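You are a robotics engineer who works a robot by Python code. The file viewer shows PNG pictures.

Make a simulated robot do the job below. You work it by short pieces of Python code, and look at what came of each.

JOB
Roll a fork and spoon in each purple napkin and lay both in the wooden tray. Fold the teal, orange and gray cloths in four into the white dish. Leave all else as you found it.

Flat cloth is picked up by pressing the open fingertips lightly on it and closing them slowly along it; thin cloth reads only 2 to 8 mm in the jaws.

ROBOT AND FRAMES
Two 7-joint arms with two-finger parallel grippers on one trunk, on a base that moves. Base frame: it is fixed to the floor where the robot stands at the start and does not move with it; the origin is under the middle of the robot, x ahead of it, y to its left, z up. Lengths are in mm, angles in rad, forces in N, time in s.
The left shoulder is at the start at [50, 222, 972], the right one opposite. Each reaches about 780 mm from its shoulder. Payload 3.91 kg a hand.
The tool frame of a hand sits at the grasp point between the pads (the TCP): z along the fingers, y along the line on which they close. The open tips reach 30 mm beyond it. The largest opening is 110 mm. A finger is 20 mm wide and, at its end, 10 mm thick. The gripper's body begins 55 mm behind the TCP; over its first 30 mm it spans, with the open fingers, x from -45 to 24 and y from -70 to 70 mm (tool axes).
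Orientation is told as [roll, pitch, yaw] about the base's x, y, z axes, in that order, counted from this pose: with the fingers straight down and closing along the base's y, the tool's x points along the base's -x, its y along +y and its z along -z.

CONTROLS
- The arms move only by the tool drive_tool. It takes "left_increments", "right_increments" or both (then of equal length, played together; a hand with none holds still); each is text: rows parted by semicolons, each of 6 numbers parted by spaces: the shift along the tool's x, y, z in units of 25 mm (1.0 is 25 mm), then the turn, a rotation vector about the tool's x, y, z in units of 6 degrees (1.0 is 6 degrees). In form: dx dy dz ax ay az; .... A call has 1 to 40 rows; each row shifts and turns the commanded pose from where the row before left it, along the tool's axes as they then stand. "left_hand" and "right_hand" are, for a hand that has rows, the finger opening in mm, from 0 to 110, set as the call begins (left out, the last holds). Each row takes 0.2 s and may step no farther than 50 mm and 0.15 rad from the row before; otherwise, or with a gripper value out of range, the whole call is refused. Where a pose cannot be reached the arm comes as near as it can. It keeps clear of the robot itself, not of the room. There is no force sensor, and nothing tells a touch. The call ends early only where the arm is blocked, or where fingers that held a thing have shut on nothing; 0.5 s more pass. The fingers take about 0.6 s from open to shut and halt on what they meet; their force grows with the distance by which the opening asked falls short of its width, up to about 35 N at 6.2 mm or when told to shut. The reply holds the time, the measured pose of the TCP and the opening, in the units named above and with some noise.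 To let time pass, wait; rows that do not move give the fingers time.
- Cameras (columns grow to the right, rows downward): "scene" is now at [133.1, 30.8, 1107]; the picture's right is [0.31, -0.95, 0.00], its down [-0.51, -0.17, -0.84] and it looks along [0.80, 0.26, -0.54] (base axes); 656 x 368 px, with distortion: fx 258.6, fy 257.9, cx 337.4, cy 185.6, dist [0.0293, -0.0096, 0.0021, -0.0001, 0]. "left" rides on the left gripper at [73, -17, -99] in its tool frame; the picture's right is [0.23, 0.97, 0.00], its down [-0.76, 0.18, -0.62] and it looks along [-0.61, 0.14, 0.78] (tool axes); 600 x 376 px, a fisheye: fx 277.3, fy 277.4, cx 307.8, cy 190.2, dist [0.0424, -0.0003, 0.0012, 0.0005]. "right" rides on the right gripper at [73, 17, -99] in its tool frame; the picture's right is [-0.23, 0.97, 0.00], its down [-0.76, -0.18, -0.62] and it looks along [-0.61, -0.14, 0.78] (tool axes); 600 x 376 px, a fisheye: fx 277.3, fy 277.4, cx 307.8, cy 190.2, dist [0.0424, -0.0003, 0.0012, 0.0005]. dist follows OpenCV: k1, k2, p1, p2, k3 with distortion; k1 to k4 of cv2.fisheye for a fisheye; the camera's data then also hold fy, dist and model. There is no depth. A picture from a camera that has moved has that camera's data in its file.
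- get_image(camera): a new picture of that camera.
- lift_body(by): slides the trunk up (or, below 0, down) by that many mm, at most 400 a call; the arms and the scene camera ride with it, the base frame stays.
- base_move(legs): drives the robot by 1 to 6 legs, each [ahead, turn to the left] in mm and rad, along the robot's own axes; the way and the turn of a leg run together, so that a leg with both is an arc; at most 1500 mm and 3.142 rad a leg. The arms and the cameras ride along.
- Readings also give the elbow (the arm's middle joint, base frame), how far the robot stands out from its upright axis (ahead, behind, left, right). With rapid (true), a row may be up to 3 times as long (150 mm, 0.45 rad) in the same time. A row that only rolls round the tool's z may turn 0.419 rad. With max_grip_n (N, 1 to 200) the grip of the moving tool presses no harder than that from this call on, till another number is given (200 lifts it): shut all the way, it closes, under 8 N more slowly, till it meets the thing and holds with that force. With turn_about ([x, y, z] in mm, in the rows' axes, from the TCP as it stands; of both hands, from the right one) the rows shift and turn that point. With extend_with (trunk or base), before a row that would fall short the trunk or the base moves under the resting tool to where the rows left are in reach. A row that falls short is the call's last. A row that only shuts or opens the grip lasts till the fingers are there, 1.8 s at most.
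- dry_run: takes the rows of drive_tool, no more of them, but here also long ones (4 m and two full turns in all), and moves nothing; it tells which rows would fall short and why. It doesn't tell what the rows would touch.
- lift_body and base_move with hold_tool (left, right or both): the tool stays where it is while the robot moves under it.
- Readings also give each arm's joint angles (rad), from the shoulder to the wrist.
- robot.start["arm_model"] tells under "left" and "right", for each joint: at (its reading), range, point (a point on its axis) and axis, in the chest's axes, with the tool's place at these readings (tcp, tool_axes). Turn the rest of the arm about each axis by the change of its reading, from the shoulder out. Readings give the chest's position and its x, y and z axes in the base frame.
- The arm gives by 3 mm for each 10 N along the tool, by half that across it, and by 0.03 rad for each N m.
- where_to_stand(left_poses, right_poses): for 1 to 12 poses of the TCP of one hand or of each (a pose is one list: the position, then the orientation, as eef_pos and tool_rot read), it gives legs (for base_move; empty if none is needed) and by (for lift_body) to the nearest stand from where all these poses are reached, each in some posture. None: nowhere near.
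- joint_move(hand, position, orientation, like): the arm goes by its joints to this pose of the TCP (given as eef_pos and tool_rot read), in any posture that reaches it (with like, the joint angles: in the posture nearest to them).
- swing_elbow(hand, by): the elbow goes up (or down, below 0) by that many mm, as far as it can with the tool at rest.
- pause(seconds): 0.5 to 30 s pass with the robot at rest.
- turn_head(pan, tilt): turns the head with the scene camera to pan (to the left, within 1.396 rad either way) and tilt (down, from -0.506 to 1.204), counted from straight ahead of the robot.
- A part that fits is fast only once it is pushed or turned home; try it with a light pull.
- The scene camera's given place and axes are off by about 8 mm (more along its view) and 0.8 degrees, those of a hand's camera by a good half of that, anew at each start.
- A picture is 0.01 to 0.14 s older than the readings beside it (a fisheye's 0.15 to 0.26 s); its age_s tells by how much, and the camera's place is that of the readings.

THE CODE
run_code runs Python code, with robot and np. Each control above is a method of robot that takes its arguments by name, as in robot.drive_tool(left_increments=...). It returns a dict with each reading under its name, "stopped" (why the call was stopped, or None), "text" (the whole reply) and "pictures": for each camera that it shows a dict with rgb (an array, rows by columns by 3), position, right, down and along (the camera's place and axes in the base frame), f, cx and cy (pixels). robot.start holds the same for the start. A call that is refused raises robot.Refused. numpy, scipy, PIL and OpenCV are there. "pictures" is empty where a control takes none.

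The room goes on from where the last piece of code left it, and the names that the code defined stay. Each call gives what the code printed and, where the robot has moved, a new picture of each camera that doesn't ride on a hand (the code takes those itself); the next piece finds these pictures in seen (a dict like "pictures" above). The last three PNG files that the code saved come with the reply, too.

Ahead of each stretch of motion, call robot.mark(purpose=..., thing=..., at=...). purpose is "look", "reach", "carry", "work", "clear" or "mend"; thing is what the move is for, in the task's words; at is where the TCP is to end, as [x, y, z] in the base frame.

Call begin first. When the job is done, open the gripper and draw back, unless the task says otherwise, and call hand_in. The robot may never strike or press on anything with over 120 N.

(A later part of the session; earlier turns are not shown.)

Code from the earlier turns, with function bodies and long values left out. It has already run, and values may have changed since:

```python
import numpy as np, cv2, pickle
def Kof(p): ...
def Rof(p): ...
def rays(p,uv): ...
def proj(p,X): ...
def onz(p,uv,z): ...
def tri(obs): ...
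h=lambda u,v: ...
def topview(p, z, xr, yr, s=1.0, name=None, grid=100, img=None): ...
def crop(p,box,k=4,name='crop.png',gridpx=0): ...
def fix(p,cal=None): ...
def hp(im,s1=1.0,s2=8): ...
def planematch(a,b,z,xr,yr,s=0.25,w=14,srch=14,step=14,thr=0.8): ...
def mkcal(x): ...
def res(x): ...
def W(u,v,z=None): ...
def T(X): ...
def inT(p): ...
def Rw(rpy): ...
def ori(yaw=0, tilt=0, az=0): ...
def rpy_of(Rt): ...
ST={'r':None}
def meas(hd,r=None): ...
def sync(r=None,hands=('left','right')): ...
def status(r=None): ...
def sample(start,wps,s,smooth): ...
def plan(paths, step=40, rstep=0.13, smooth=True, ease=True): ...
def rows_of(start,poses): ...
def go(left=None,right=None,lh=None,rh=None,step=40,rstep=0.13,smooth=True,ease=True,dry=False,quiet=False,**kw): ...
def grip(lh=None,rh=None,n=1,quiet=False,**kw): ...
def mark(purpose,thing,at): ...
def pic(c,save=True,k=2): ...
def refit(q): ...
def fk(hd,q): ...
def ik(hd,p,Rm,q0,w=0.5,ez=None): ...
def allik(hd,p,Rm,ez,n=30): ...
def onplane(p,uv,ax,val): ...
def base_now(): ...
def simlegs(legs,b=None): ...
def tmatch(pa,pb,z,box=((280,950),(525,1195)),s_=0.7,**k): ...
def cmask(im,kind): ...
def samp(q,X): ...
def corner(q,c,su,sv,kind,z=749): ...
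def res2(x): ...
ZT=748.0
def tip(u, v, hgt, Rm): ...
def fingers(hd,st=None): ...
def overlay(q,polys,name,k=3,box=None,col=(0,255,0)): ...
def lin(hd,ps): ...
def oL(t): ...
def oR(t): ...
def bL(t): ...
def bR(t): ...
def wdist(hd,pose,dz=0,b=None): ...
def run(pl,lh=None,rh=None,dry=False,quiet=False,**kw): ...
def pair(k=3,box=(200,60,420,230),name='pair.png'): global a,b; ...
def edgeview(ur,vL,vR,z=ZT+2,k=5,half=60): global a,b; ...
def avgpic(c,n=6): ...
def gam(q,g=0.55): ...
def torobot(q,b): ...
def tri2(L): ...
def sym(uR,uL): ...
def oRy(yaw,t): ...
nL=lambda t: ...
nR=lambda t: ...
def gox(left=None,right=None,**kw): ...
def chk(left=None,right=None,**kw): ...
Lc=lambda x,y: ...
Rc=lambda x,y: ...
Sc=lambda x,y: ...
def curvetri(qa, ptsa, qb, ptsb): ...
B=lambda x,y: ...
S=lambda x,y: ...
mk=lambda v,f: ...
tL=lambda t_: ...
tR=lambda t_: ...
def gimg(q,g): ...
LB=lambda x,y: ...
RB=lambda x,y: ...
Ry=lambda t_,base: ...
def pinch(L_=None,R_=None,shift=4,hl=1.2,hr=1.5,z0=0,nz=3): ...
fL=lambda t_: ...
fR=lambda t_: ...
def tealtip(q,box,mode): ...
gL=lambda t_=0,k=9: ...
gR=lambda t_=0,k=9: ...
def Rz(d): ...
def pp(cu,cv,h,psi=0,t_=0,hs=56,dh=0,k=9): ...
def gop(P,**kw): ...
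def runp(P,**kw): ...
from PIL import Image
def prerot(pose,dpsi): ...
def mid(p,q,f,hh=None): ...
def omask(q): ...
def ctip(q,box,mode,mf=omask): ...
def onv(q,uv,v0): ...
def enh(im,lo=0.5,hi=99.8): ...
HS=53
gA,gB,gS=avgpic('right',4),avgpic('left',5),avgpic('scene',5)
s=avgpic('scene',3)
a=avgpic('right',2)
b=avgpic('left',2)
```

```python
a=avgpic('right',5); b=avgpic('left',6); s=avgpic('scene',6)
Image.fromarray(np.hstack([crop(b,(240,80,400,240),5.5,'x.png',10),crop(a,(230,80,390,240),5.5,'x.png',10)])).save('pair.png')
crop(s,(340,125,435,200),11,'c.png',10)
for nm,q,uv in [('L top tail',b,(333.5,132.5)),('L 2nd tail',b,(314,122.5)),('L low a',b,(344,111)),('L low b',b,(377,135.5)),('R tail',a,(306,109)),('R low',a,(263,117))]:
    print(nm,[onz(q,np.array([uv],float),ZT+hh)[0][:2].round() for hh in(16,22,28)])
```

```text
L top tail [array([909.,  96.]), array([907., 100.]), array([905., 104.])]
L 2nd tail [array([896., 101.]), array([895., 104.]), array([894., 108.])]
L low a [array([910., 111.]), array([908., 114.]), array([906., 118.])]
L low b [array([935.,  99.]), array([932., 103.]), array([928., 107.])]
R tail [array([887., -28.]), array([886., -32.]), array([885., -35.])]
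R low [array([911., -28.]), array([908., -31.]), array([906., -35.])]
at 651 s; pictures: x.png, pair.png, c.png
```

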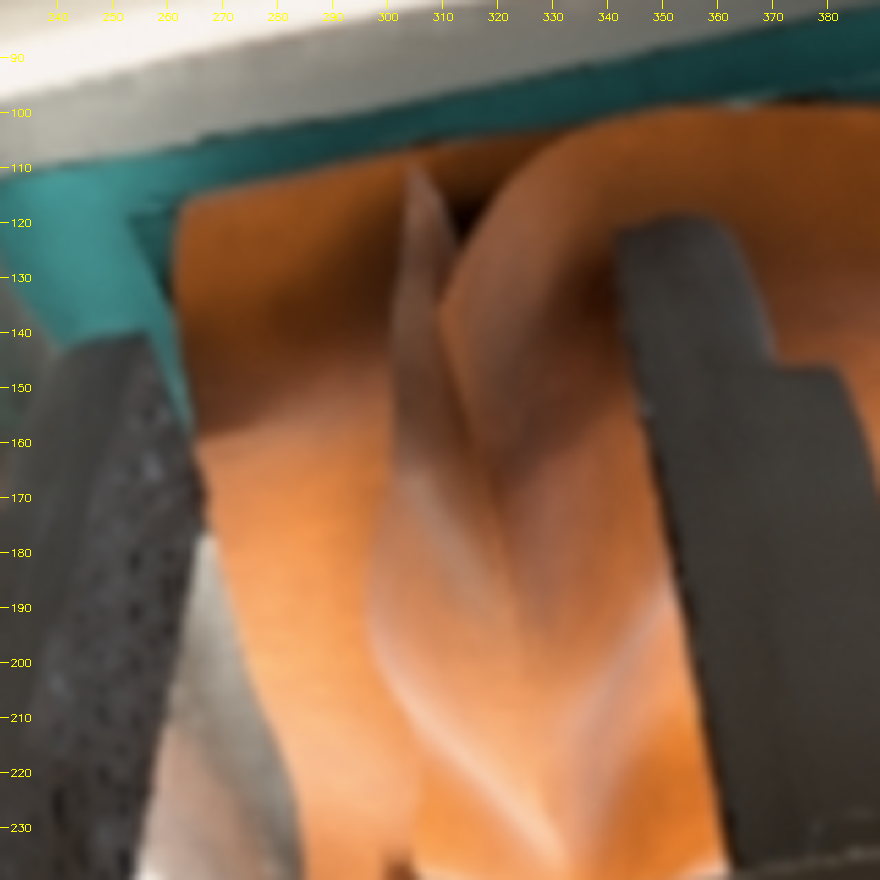

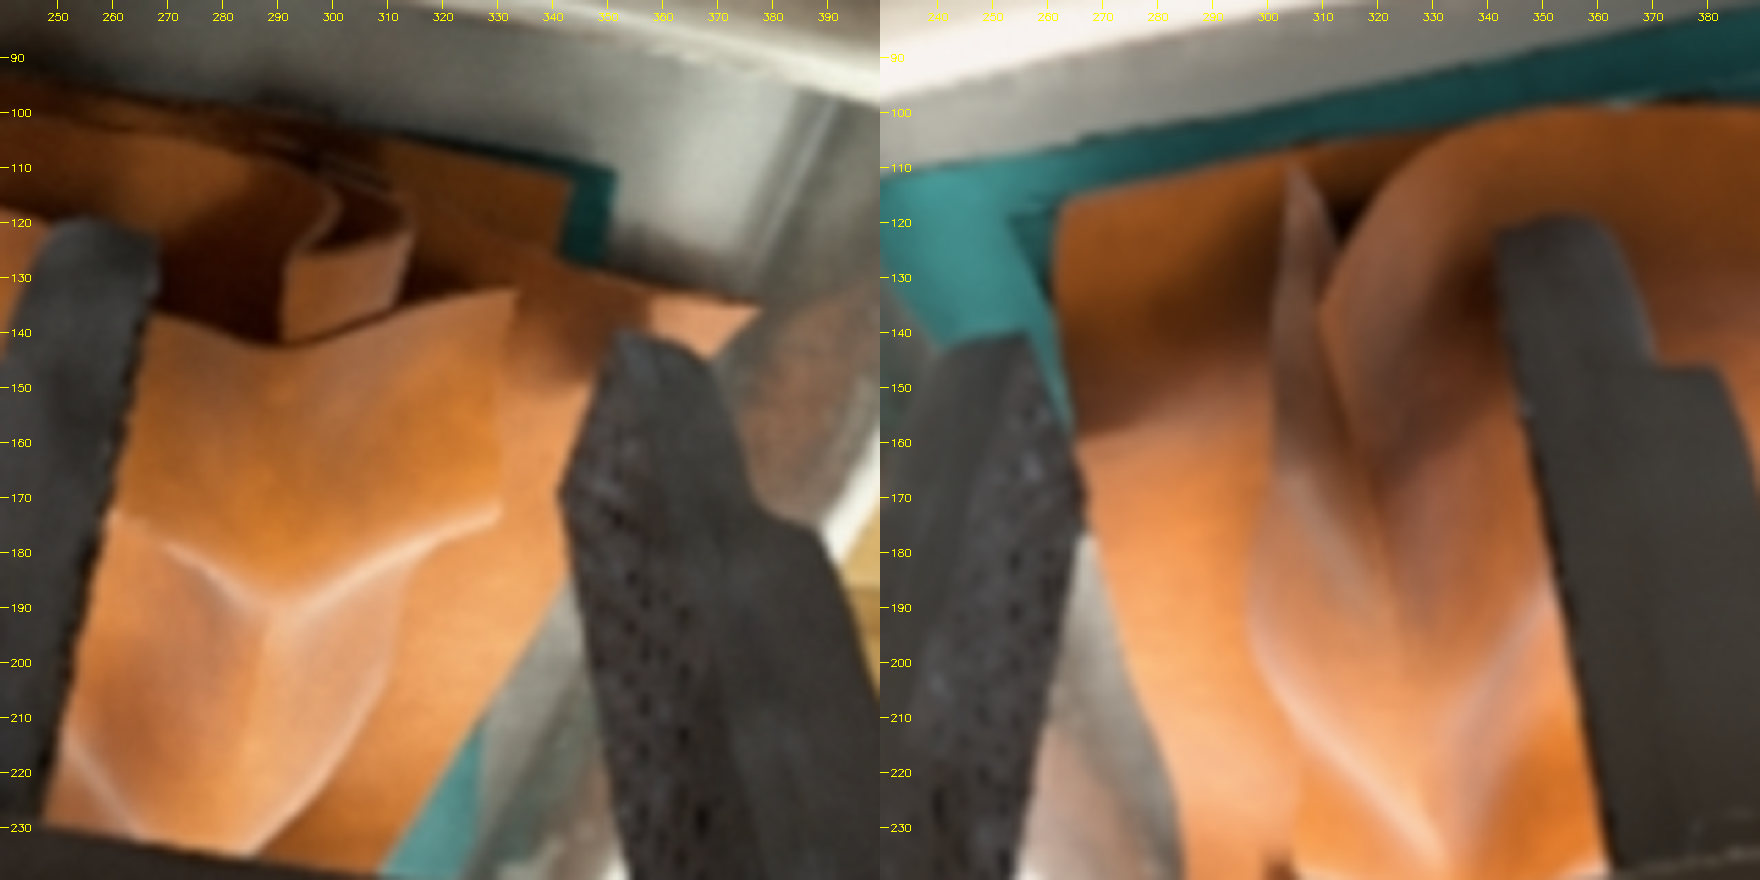

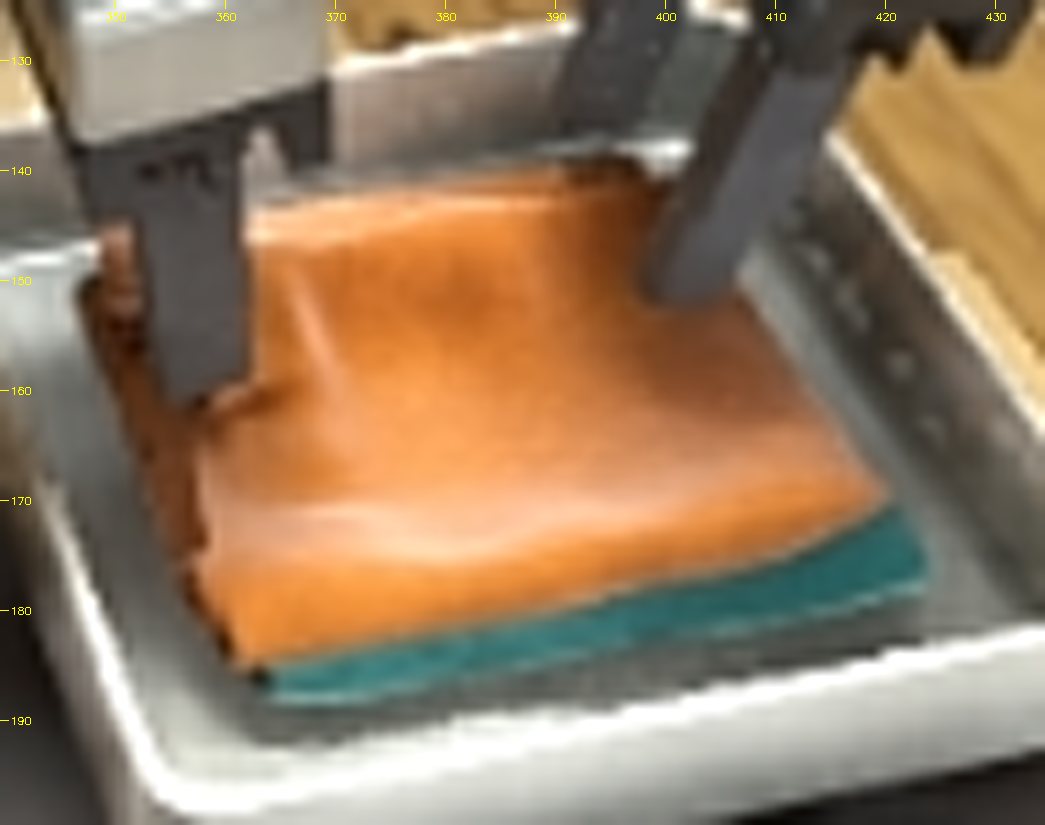

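```python
def onu(q,uv,u0):
    d=rays(q,np.array(uv,float)); t=(u0-q['position'][0])/d[:,0]; return q['position']+d*t[:,None]
print(tri([(b,(289,191)),(a,(333,238))]))
for u0 in (878,885,892): print(u0,(onu(s,[(365,145),(375,143),(385,142),(392,141.5)],u0)-[0,0,ZT]).round().tolist())
for nm,q,uv in [('L apex top',b,(291,142.5)),('L apex 2nd',b,(291,128)),('L tail',b,(333.5,132.5)),('L kink',b,(289,191)),('R apex',a,(310,137)),('R apex2',a,(322,175)),('R tail',a,(305,109))]:
    print(nm,[onz(q,np.array([uv],float),ZT+hh)[0][:2].round().tolist() for hh in(20,30,40,50)])
```

```text
(array([888.5,  64.5, 783.5]), [0.3, 0.3])
878 [[878.0, 74.0, 53.0], [878.0, 50.0, 53.0], [878.0, 26.0, 51.0], [878.0, 8.0, 49.0]]
885 [[885.0, 71.0, 46.0], [885.0, 47.0, 47.0], [885.0, 22.0, 45.0], [885.0, 4.0, 42.0]]
892 [[892.0, 69.0, 40.0], [892.0, 44.0, 41.0], [892.0, 19.0, 38.0], [892.0, 1.0, 36.0]]
L apex top [[886.0, 88.0], [884.0, 95.0], [883.0, 103.0], [881.0, 111.0]]
L apex 2nd [[884.0, 97.0], [883.0, 104.0], [881.0, 111.0], [880.0, 118.0]]
L tail [[908.0, 99.0], [904.0, 106.0], [901.0, 112.0], [898.0, 119.0]]
L kink [[892.0, 47.0], [890.0, 58.0], [888.0, 69.0], [886.0, 80.0]]
R apex [[888.0, -13.0], [886.0, -20.0], [884.0, -28.0], [882.0, -35.0]]
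R apex2 [[887.0, 17.0], [885.0, 7.0], [883.0, -3.0], [881.0, -13.0]]
R tail [[887.0, -31.0], [885.0, -37.0], [883.0, -43.0], [881.0, -49.0]]
at 651 s; pictures: none, as the robot has not moved
```

```python
mark('mend','orange cloth: flatten the standing hem',tip(886,-11,23,gR(5))[0])
gox(left=[tip(891,96,45,gL(5)),tip(880,112,85,gL(5))],right=[tip(890,-11,31,gR(5)),tip(886,-11,32,gR(5))],step=[12,20],quiet=True)
a=avgpic('right',3); b=avgpic('left',3)
Image.fromarray(np.hstack([crop(b,(200,20,420,240),4,'x.png',20),crop(a,(200,40,420,260),4,'x.png',20)])).save('pair.png')
```

```text
left err [-1.  -0.6  0.3]
at 653 s; pictures: scene, x.png, pair.png
```

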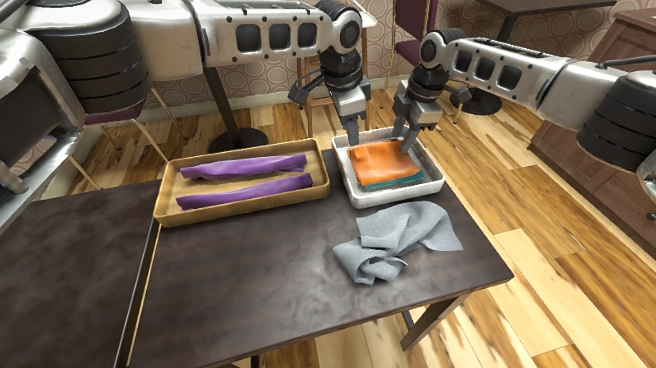

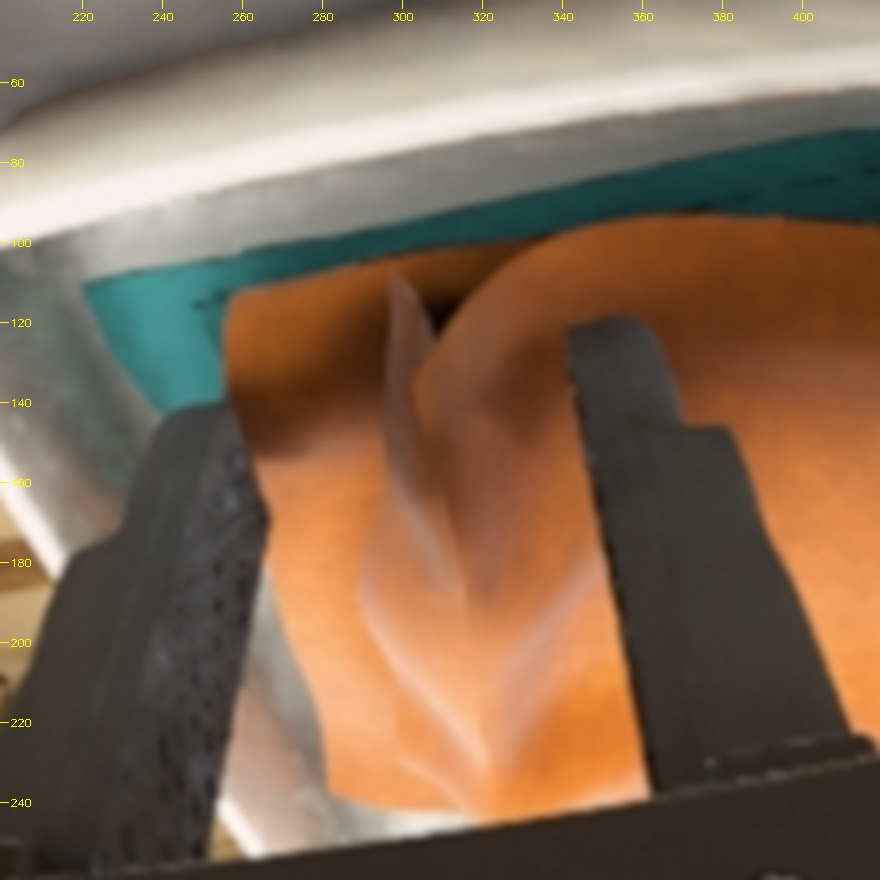

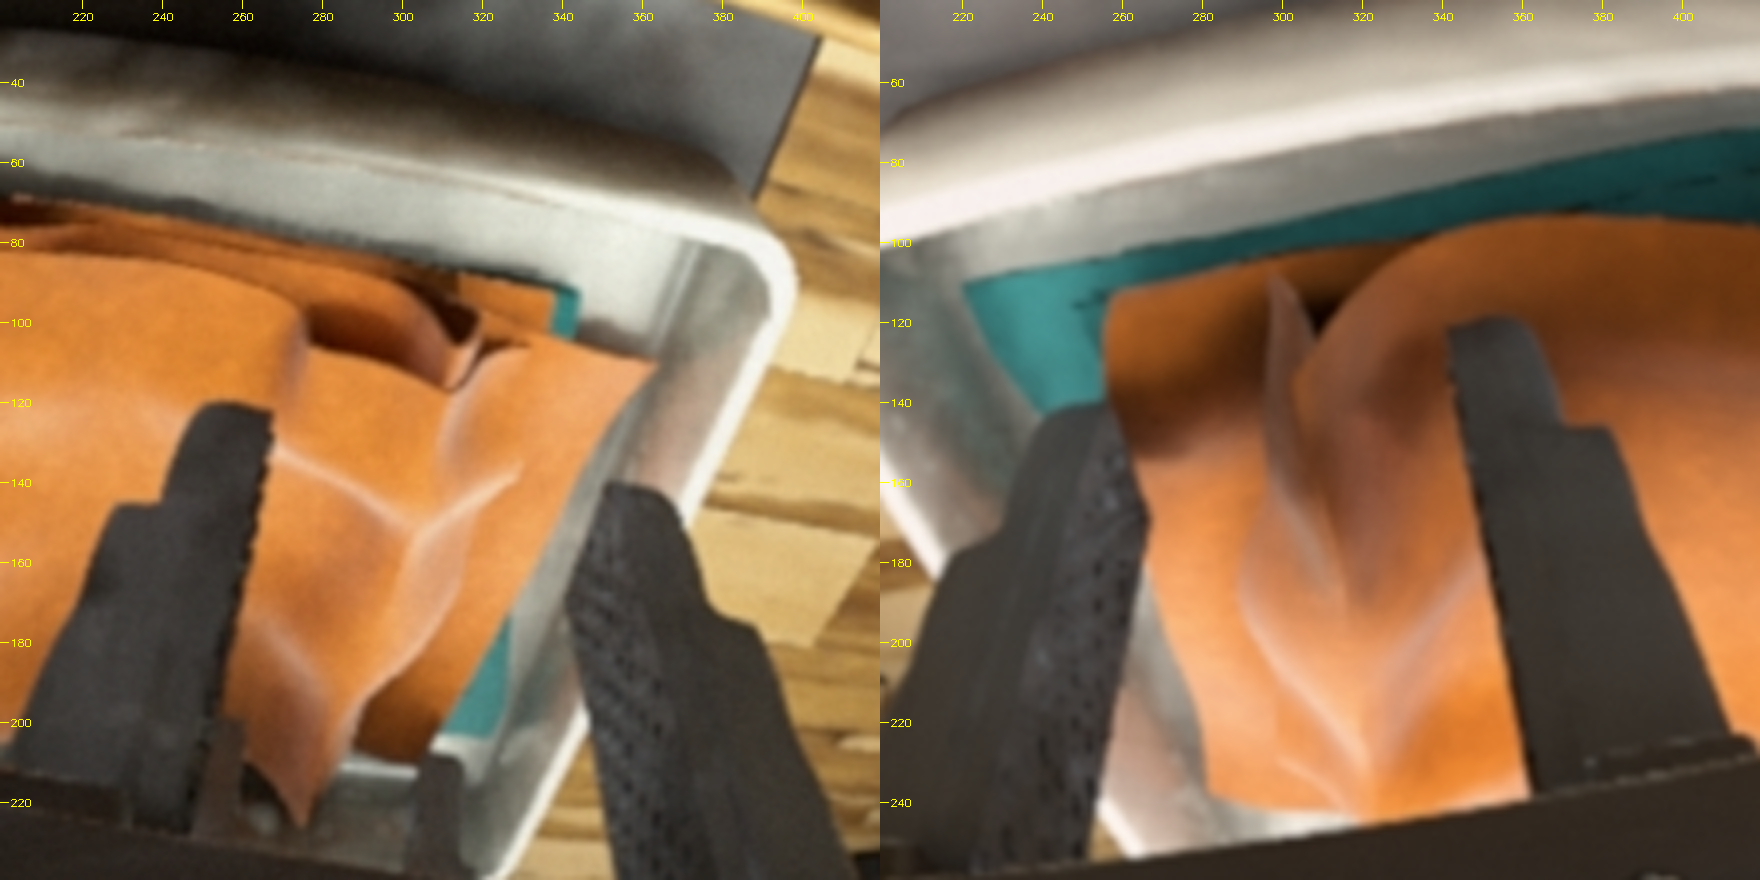

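```python
print('R apex',tri([(b,(275,226)),(a,(304,136))]),tri([(b,(275,226)),(a,(309,160))]))
print('kink',tri([(b,(303,153)),(a,(321,233))]))
print('L apex',tri([(b,(311,117)),(a,(321,245))]))
print('low b',tri([(b,(363.5,111)),(a,(281.5,238))]))
print('top tail kink',tri([(b,(329.5,137)),(a,(299,229))]))
for hd in('left','right'): print(hd,meas(hd)[0].round(1),(meas(hd)[0]+30*meas(hd)[1][:,2]-[0,0,ZT]).round(1))
```

```text
R apex (array([881.5, -27.5, 791.5]), [0.9, 0.9]) (array([880.7, -18.4, 797.8]), [0.6, 0.6])
kink (array([890.9,  63.4, 784.2]), [0.6, 0.6])
L apex (array([893.8,  91.8, 776.9]), [2.1, 2.1])
low b (array([933.4,  98.4, 763.8]), [0.4, 0.4])
top tail kink (array([910.8,  73.9, 772.2]), [0.7, 0.7])
left [876.4 116.1 862.8] [879.  111.3  85.3]
right [883.  -15.6 810. ] [885.6 -11.   32.5]
at 653 s; pictures: none, as the robot has not moved
```

```python
run({'right':[tip(884,-11,33.5,gR(5)),tip(882,-11,34.5,gR(5)),tip(882,-11,34.5,gR(5)),tip(882,-11,34.5,gR(5))]},rh=0,max_grip_n=9,quiet=True)
print(ST['r']['right_opening'])
if 1.5<ST['r']['right_opening']<9:
    gox(right=[tip(886,-11,46,gR(10)),tip(895,-11,47,gR(18))],step=8,rstep=0.08,quiet=True)
a=avgpic('right',3); b=avgpic('left',3)
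Image.fromarray(np.hstack([crop(b,(200,20,420,240),4,'x.png',20),crop(a,(200,40,420,260),4,'x.png',20)])).save('pair.png')
print(ST['r']['right_opening'])
```

```text
24.5
24.5
at 654 s; pictures: scene, x.png, pair.png
```

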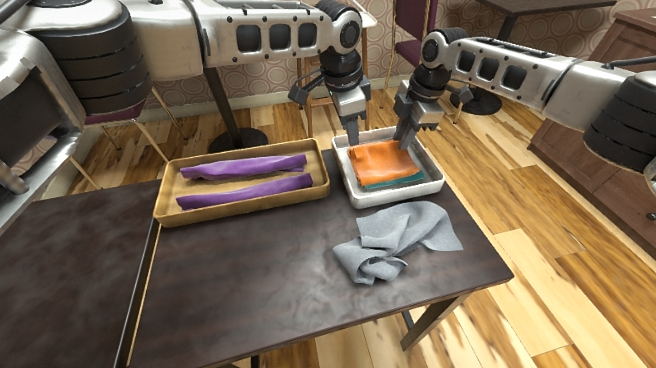

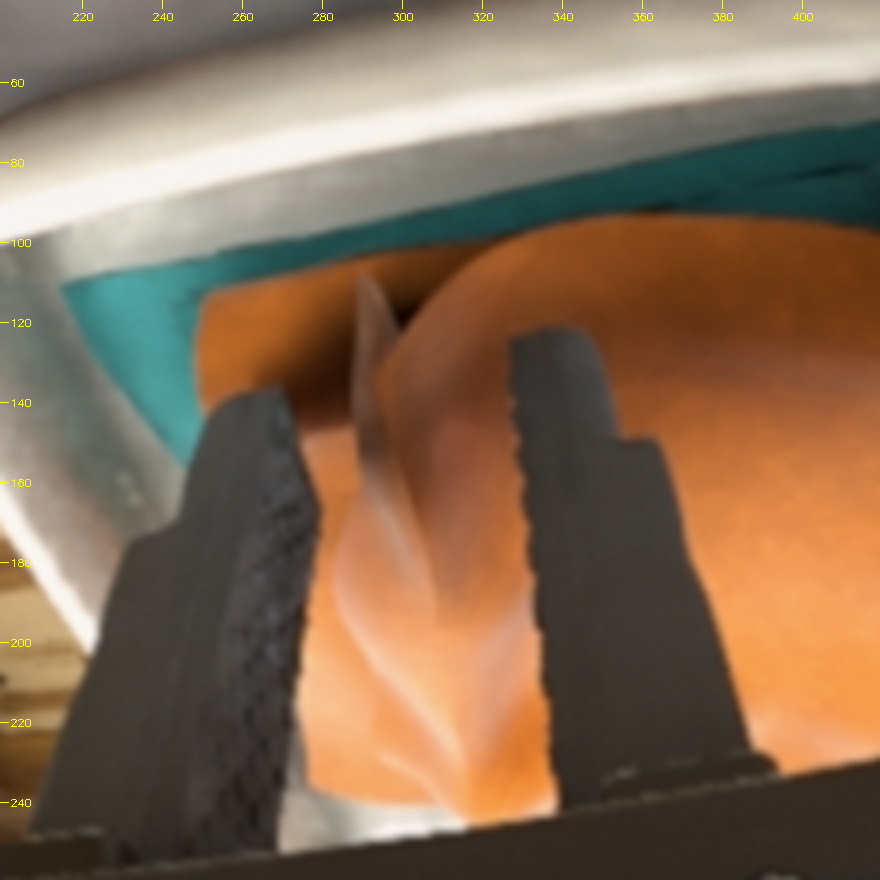

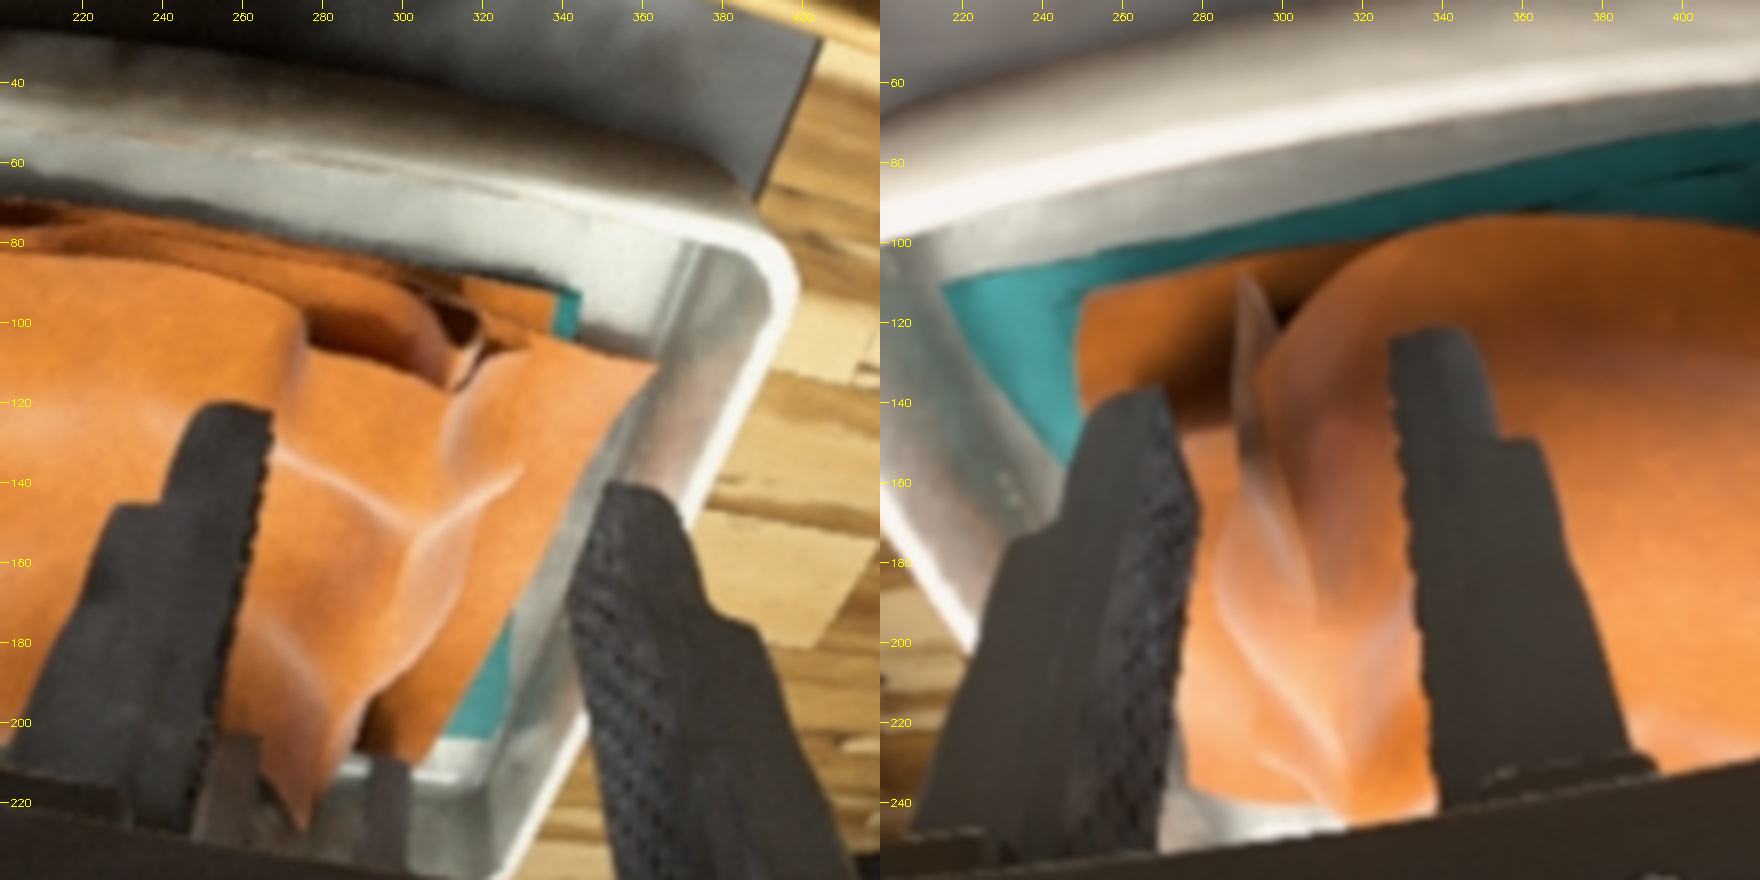

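```python
grip(rh=0,max_grip_n=9,quiet=True)
print(ST['r']['right_opening'])
if 1.5<ST['r']['right_opening']<9:
    gox(right=[tip(886,-11,46,gR(10)),tip(895,-11,47,gR(18))],step=8,rstep=0.08,quiet=True)
a=avgpic('right',3); b=avgpic('left',3)
Image.fromarray(np.hstack([crop(b,(200,20,420,260),4,'x.png',20),crop(a,(200,20,420,260),4,'x.png',20)])).save('pair.png')
print(ST['r']['right_opening'])
```

```text
5.1
5.1
at 657 s; pictures: scene, x.png, pair.png
```

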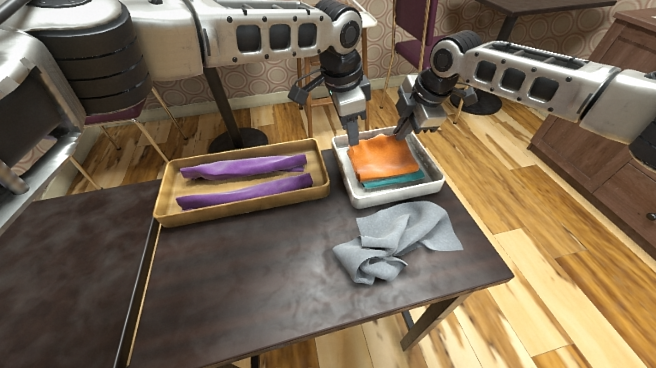

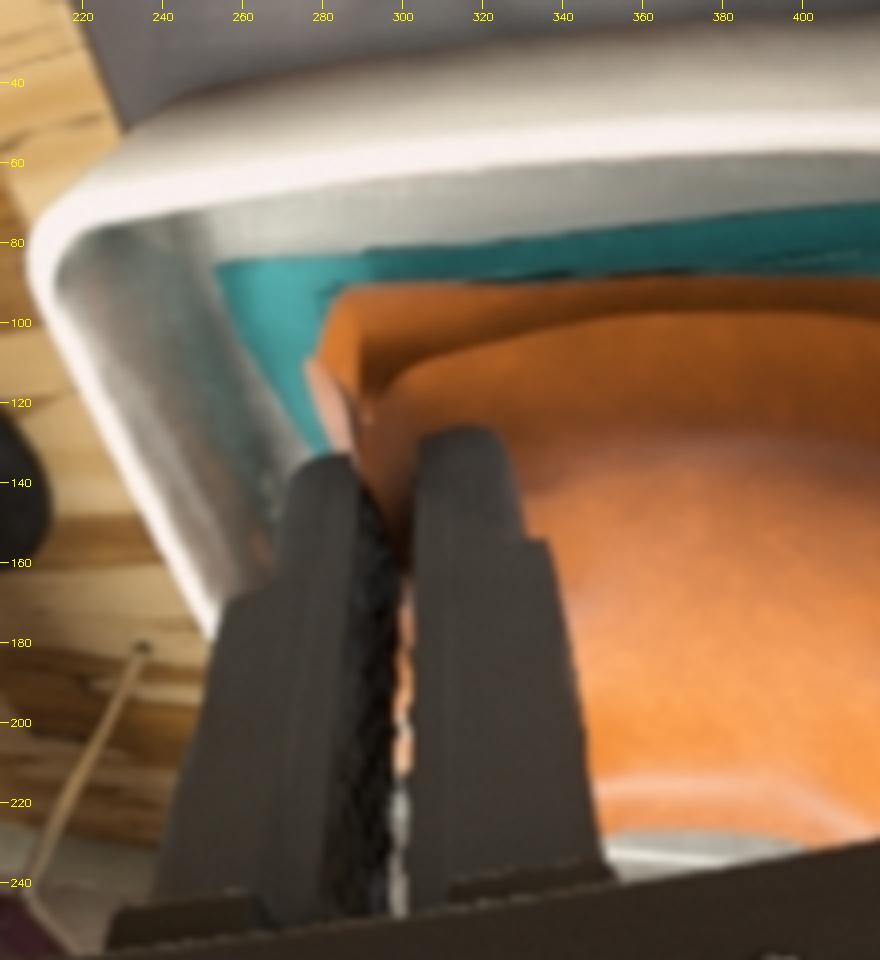

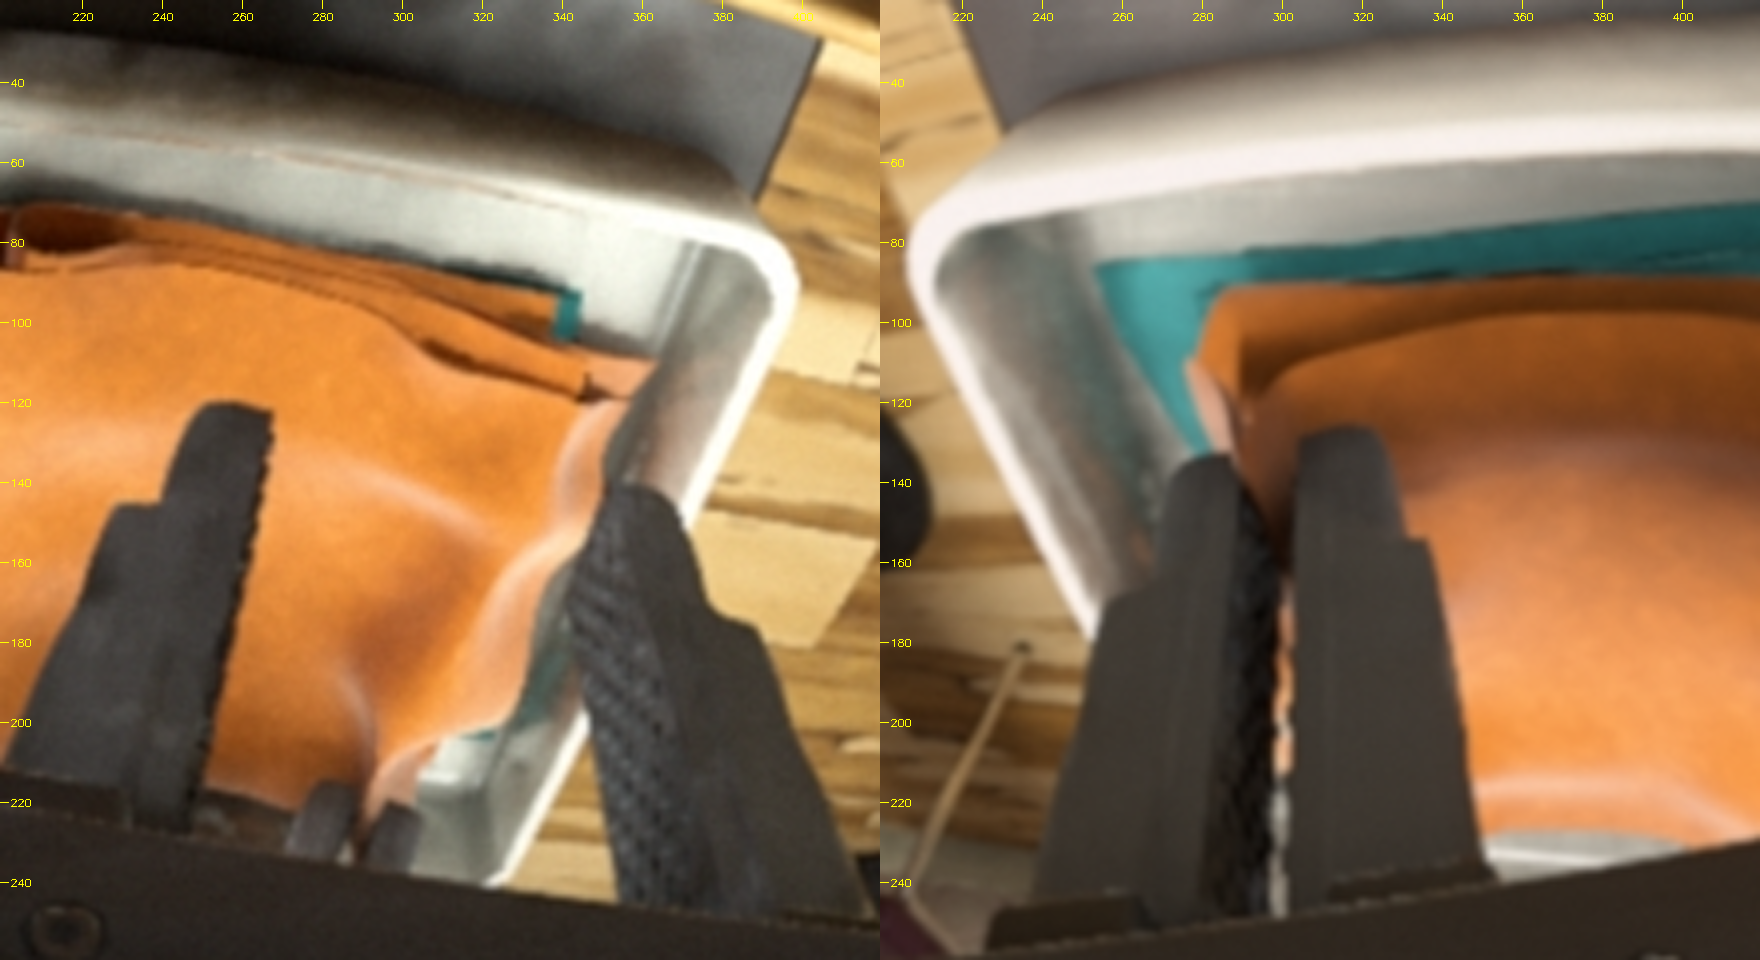

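```python
gox(right=[tip(888,-12.5,39,gR(14))],step=6,rstep=0.08,quiet=True)
mark('clear','orange cloth',tip(880,-25,90,gR(5))[0])
run({'right':[tip(890,-12.5,39.5,gR(14)),tip(891,-12.5,41,gR(14)),tip(891,-12.5,44,gR(14))]},rh=36,quiet=True)
gox(right=[tip(886,-16,62,gR(10)),tip(875,-28,90,gR(5))],step=[12,22],quiet=True)
a=avgpic('right',3); b=avgpic('left',3); s=avgpic('scene',4)
pair(2,(100,0,500,300))
crop(s,(325,110,455,220),7,'c.png')
Image.fromarray(np.hstack([topview(q,775,(740,960),(-70,150),3,None,20) for q in(b,a)])).save('e.png')
```

```text
at 660 s; pictures: scene, pair.png, c.png, e.png
```

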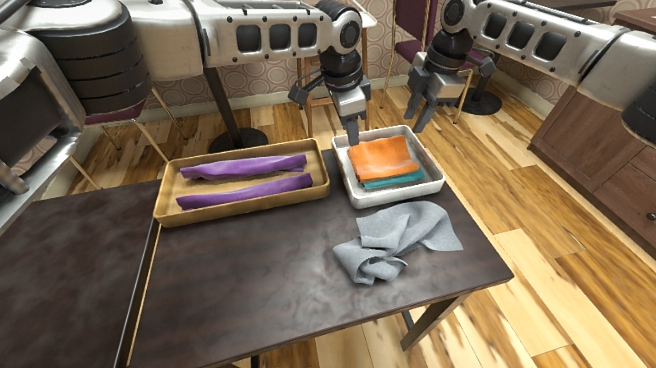

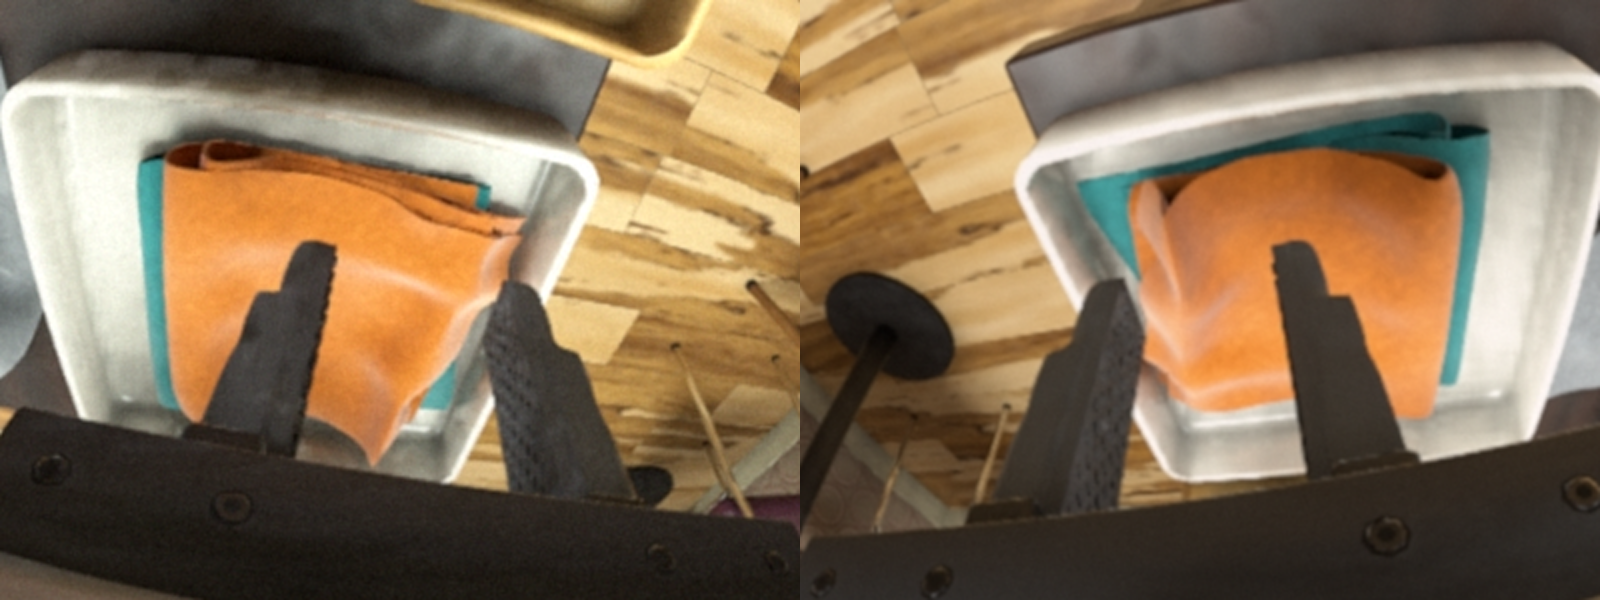

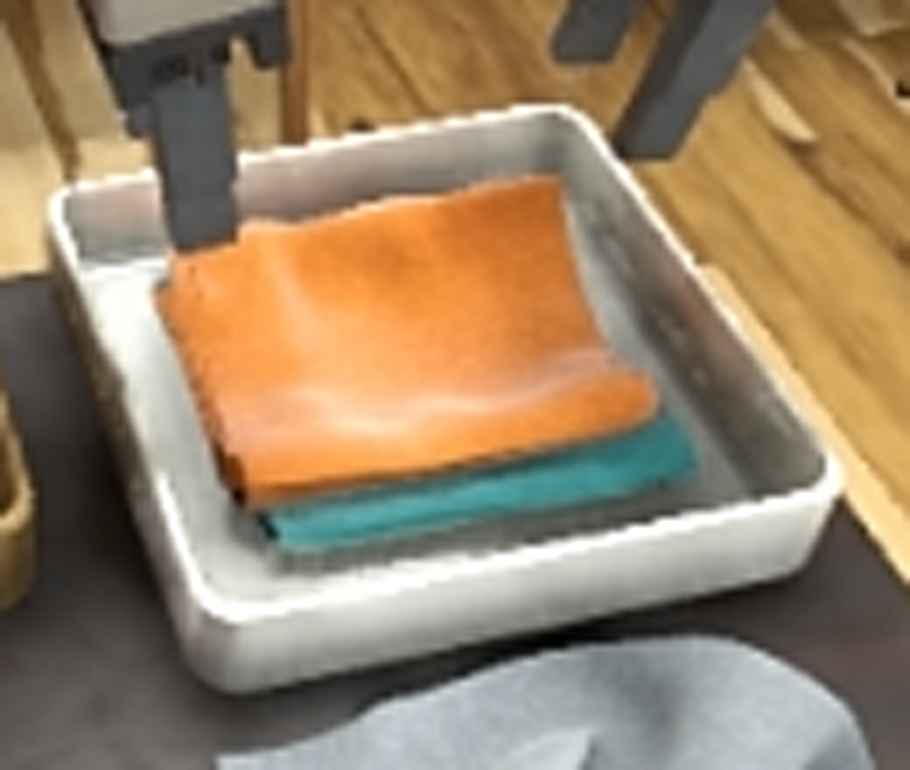

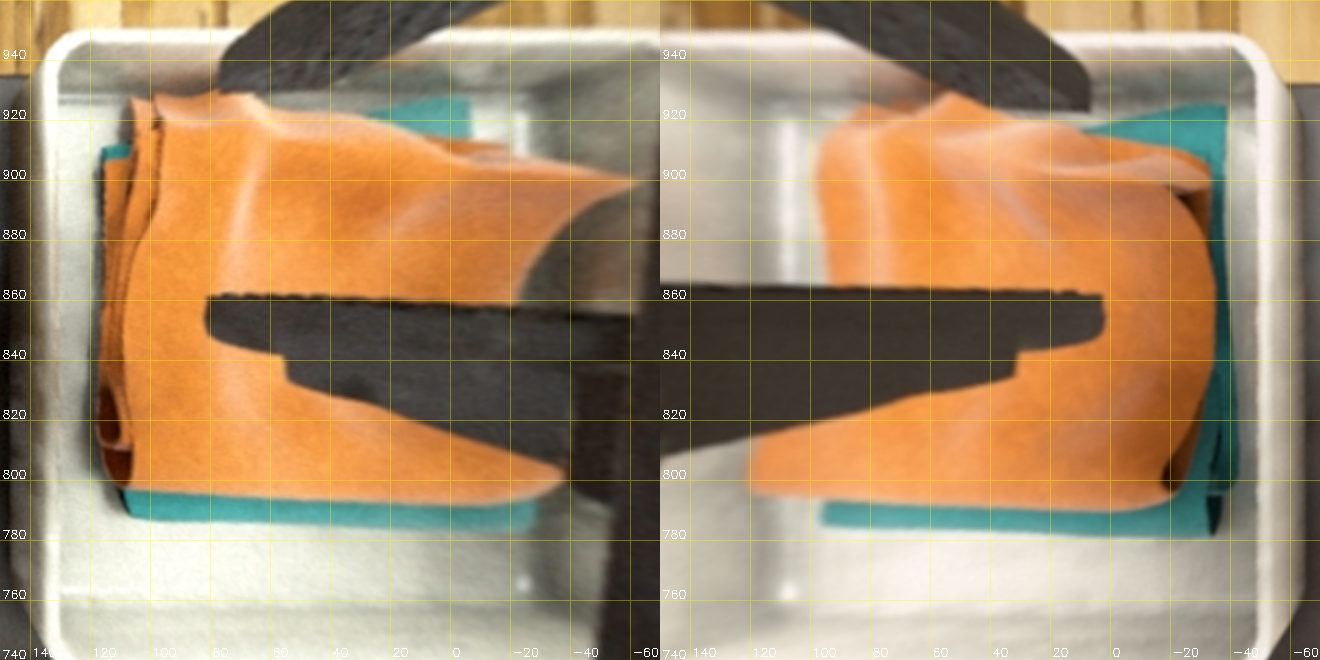

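```python
def st(im,lo=30,hi=220): return np.clip((im.astype(float)-lo)/(hi-lo)*255,0,255).astype(np.uint8)
s=avgpic('scene',8)
Image.fromarray(st(cv2.resize(s['rgb'][190:295,325:470],None,fx=9,fy=9,interpolation=cv2.INTER_CUBIC),40,230)).save('c.png')
Image.fromarray(np.hstack([st(topview(q,762,(570,750),(-50,230),3.2,None,20),30,200) for q in(gB,gA)])).save('e.png')
Image.fromarray(np.hstack([st(cv2.resize(gB['rgb'][0:190,50:250],None,fx=4.5,fy=4.5,interpolation=cv2.INTER_CUBIC),30,170),st(cv2.resize(gA['rgb'][20:230,370:540],None,fx=4.5*190/210,fy=4.5*190/210,interpolation=cv2.INTER_CUBIC),30,190)])).save('pair.png')
```

```text
at 660 s; pictures: c.png, e.png, pair.png
```

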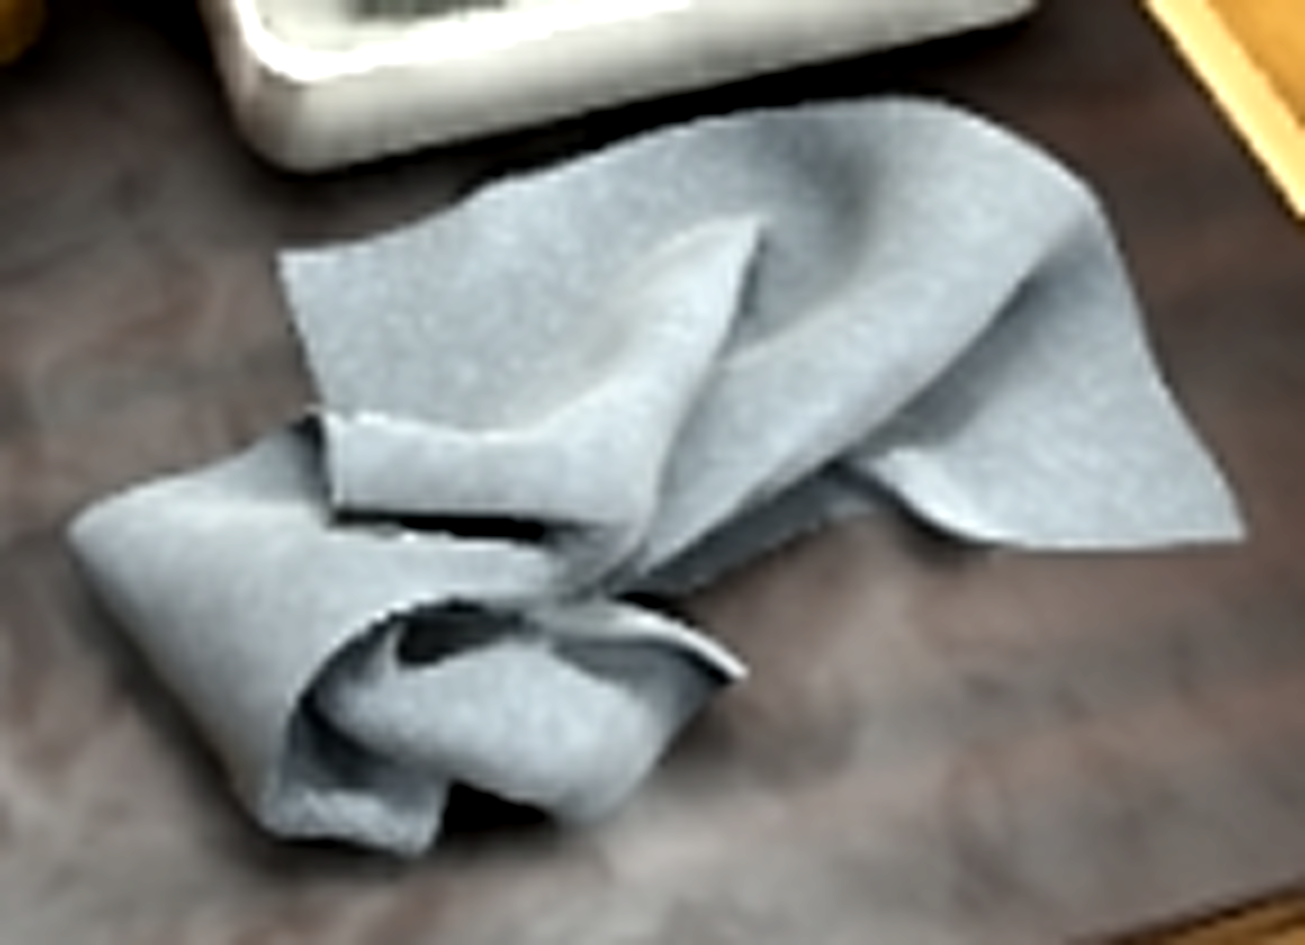

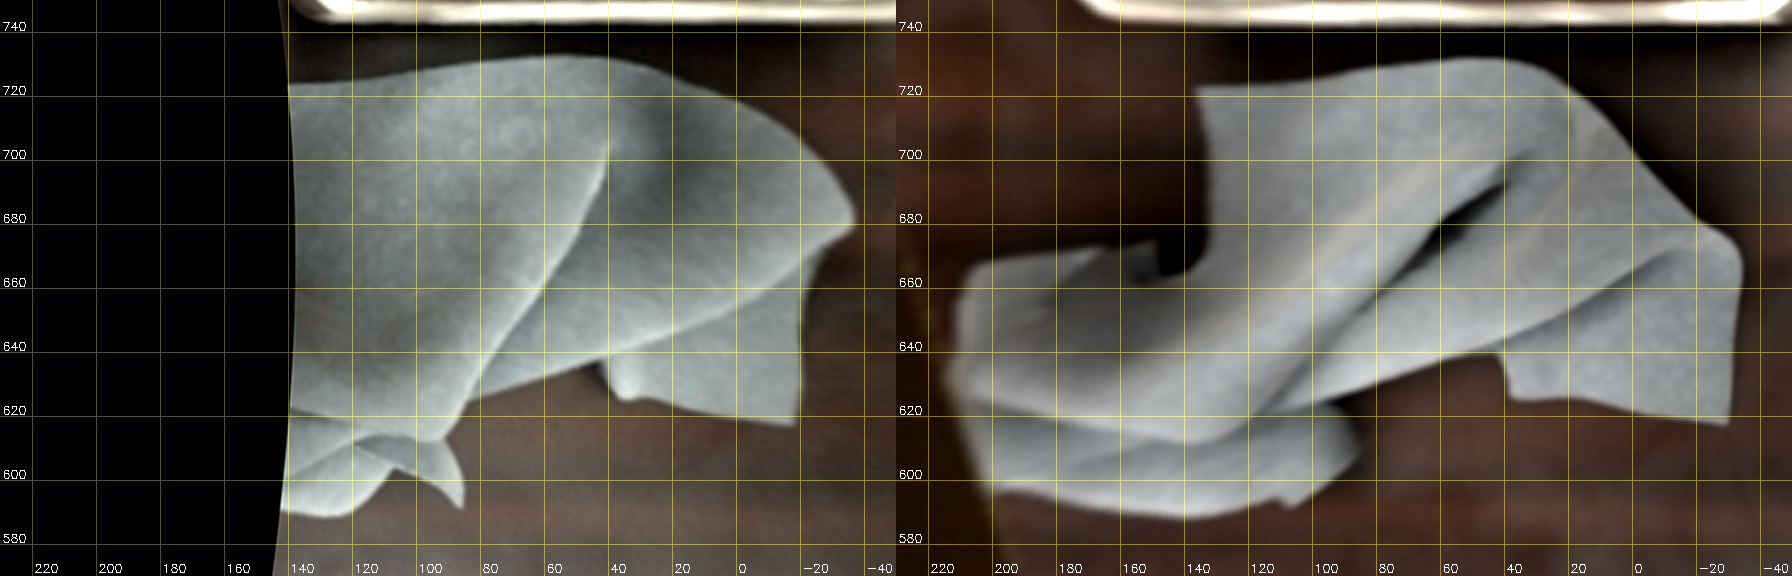

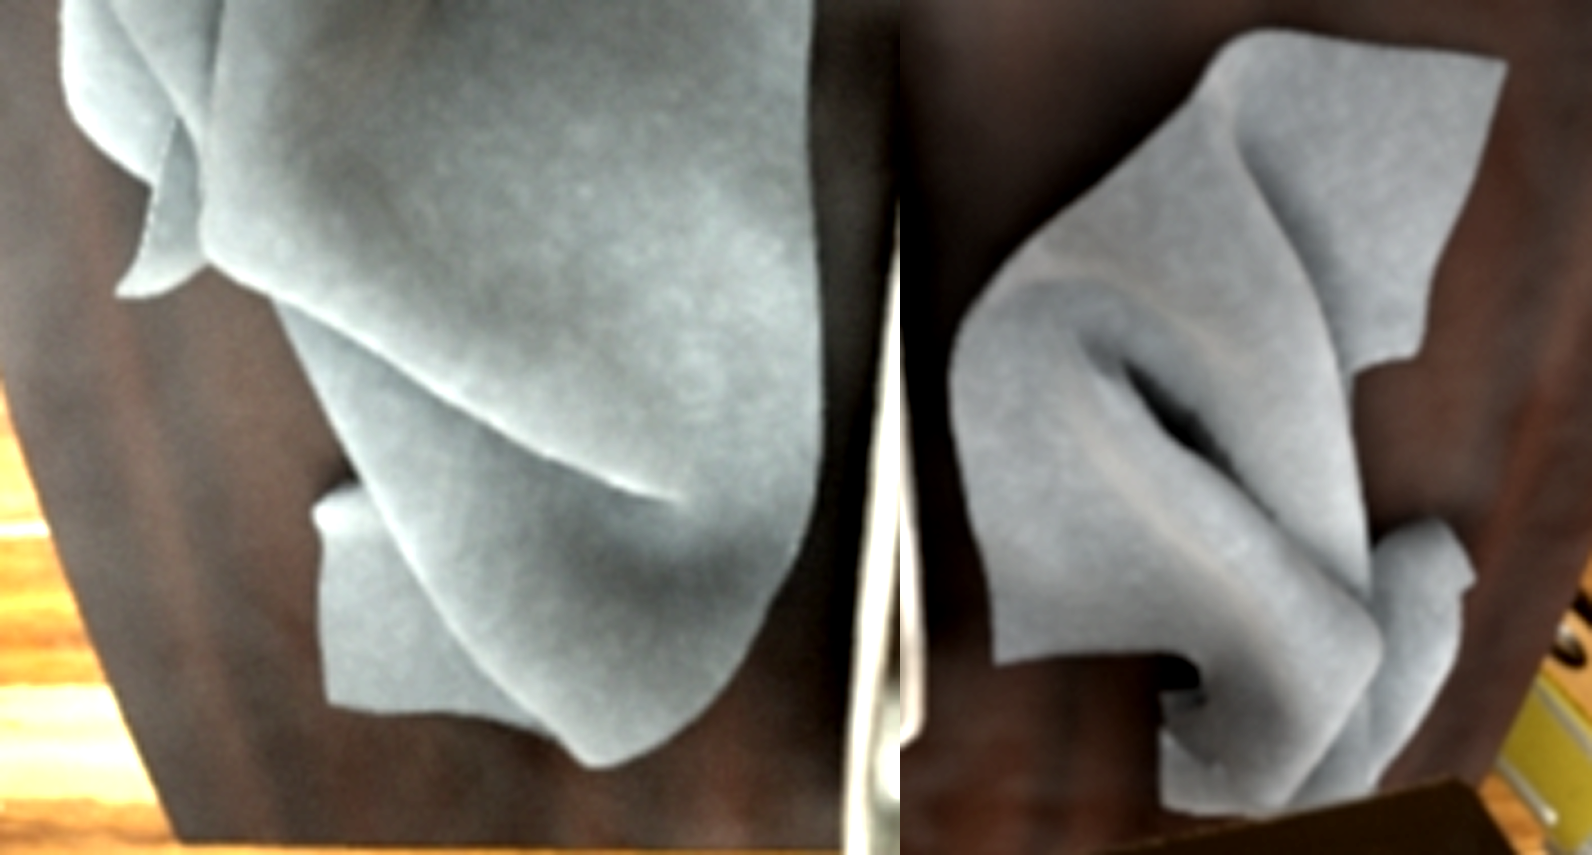

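```python
print('A',tri([(s,(355.5,217.8)),(gA,(392.8,182.3))]),'B',tri([(s,(462.8,249.4)),(gA,(518.5,35.4)),(gB,(122.3,156))]))
RA=Rz(3)@gL(0,10); RB=ori(-8)
Lp=[tip(820,135,105,Rz(1)@gL(3,10)),tip(730,135,95,RA),tip(696,130,48,RA)]
Rp=[tip(790,-45,115,ori(60,6,90)),tip(680,-25,100,ori(10,2,90)),tip(636,1,48,RB)]
print(wdist('left',Lp[-1]),wdist('right',Rp[-1]))
r=go(left=Lp,right=Rp,step=[35,35,25],rstep=0.145,dry=True)
```

```text
A (array([722.2, 142.5, 755.3]), [0.3, 0.3]) B (array([611.5, -26.1, 751.7]), [1.0, 0.3, 1.1])
401 318
rows 14 every row is in reach
at 660 s; pictures: scene
```

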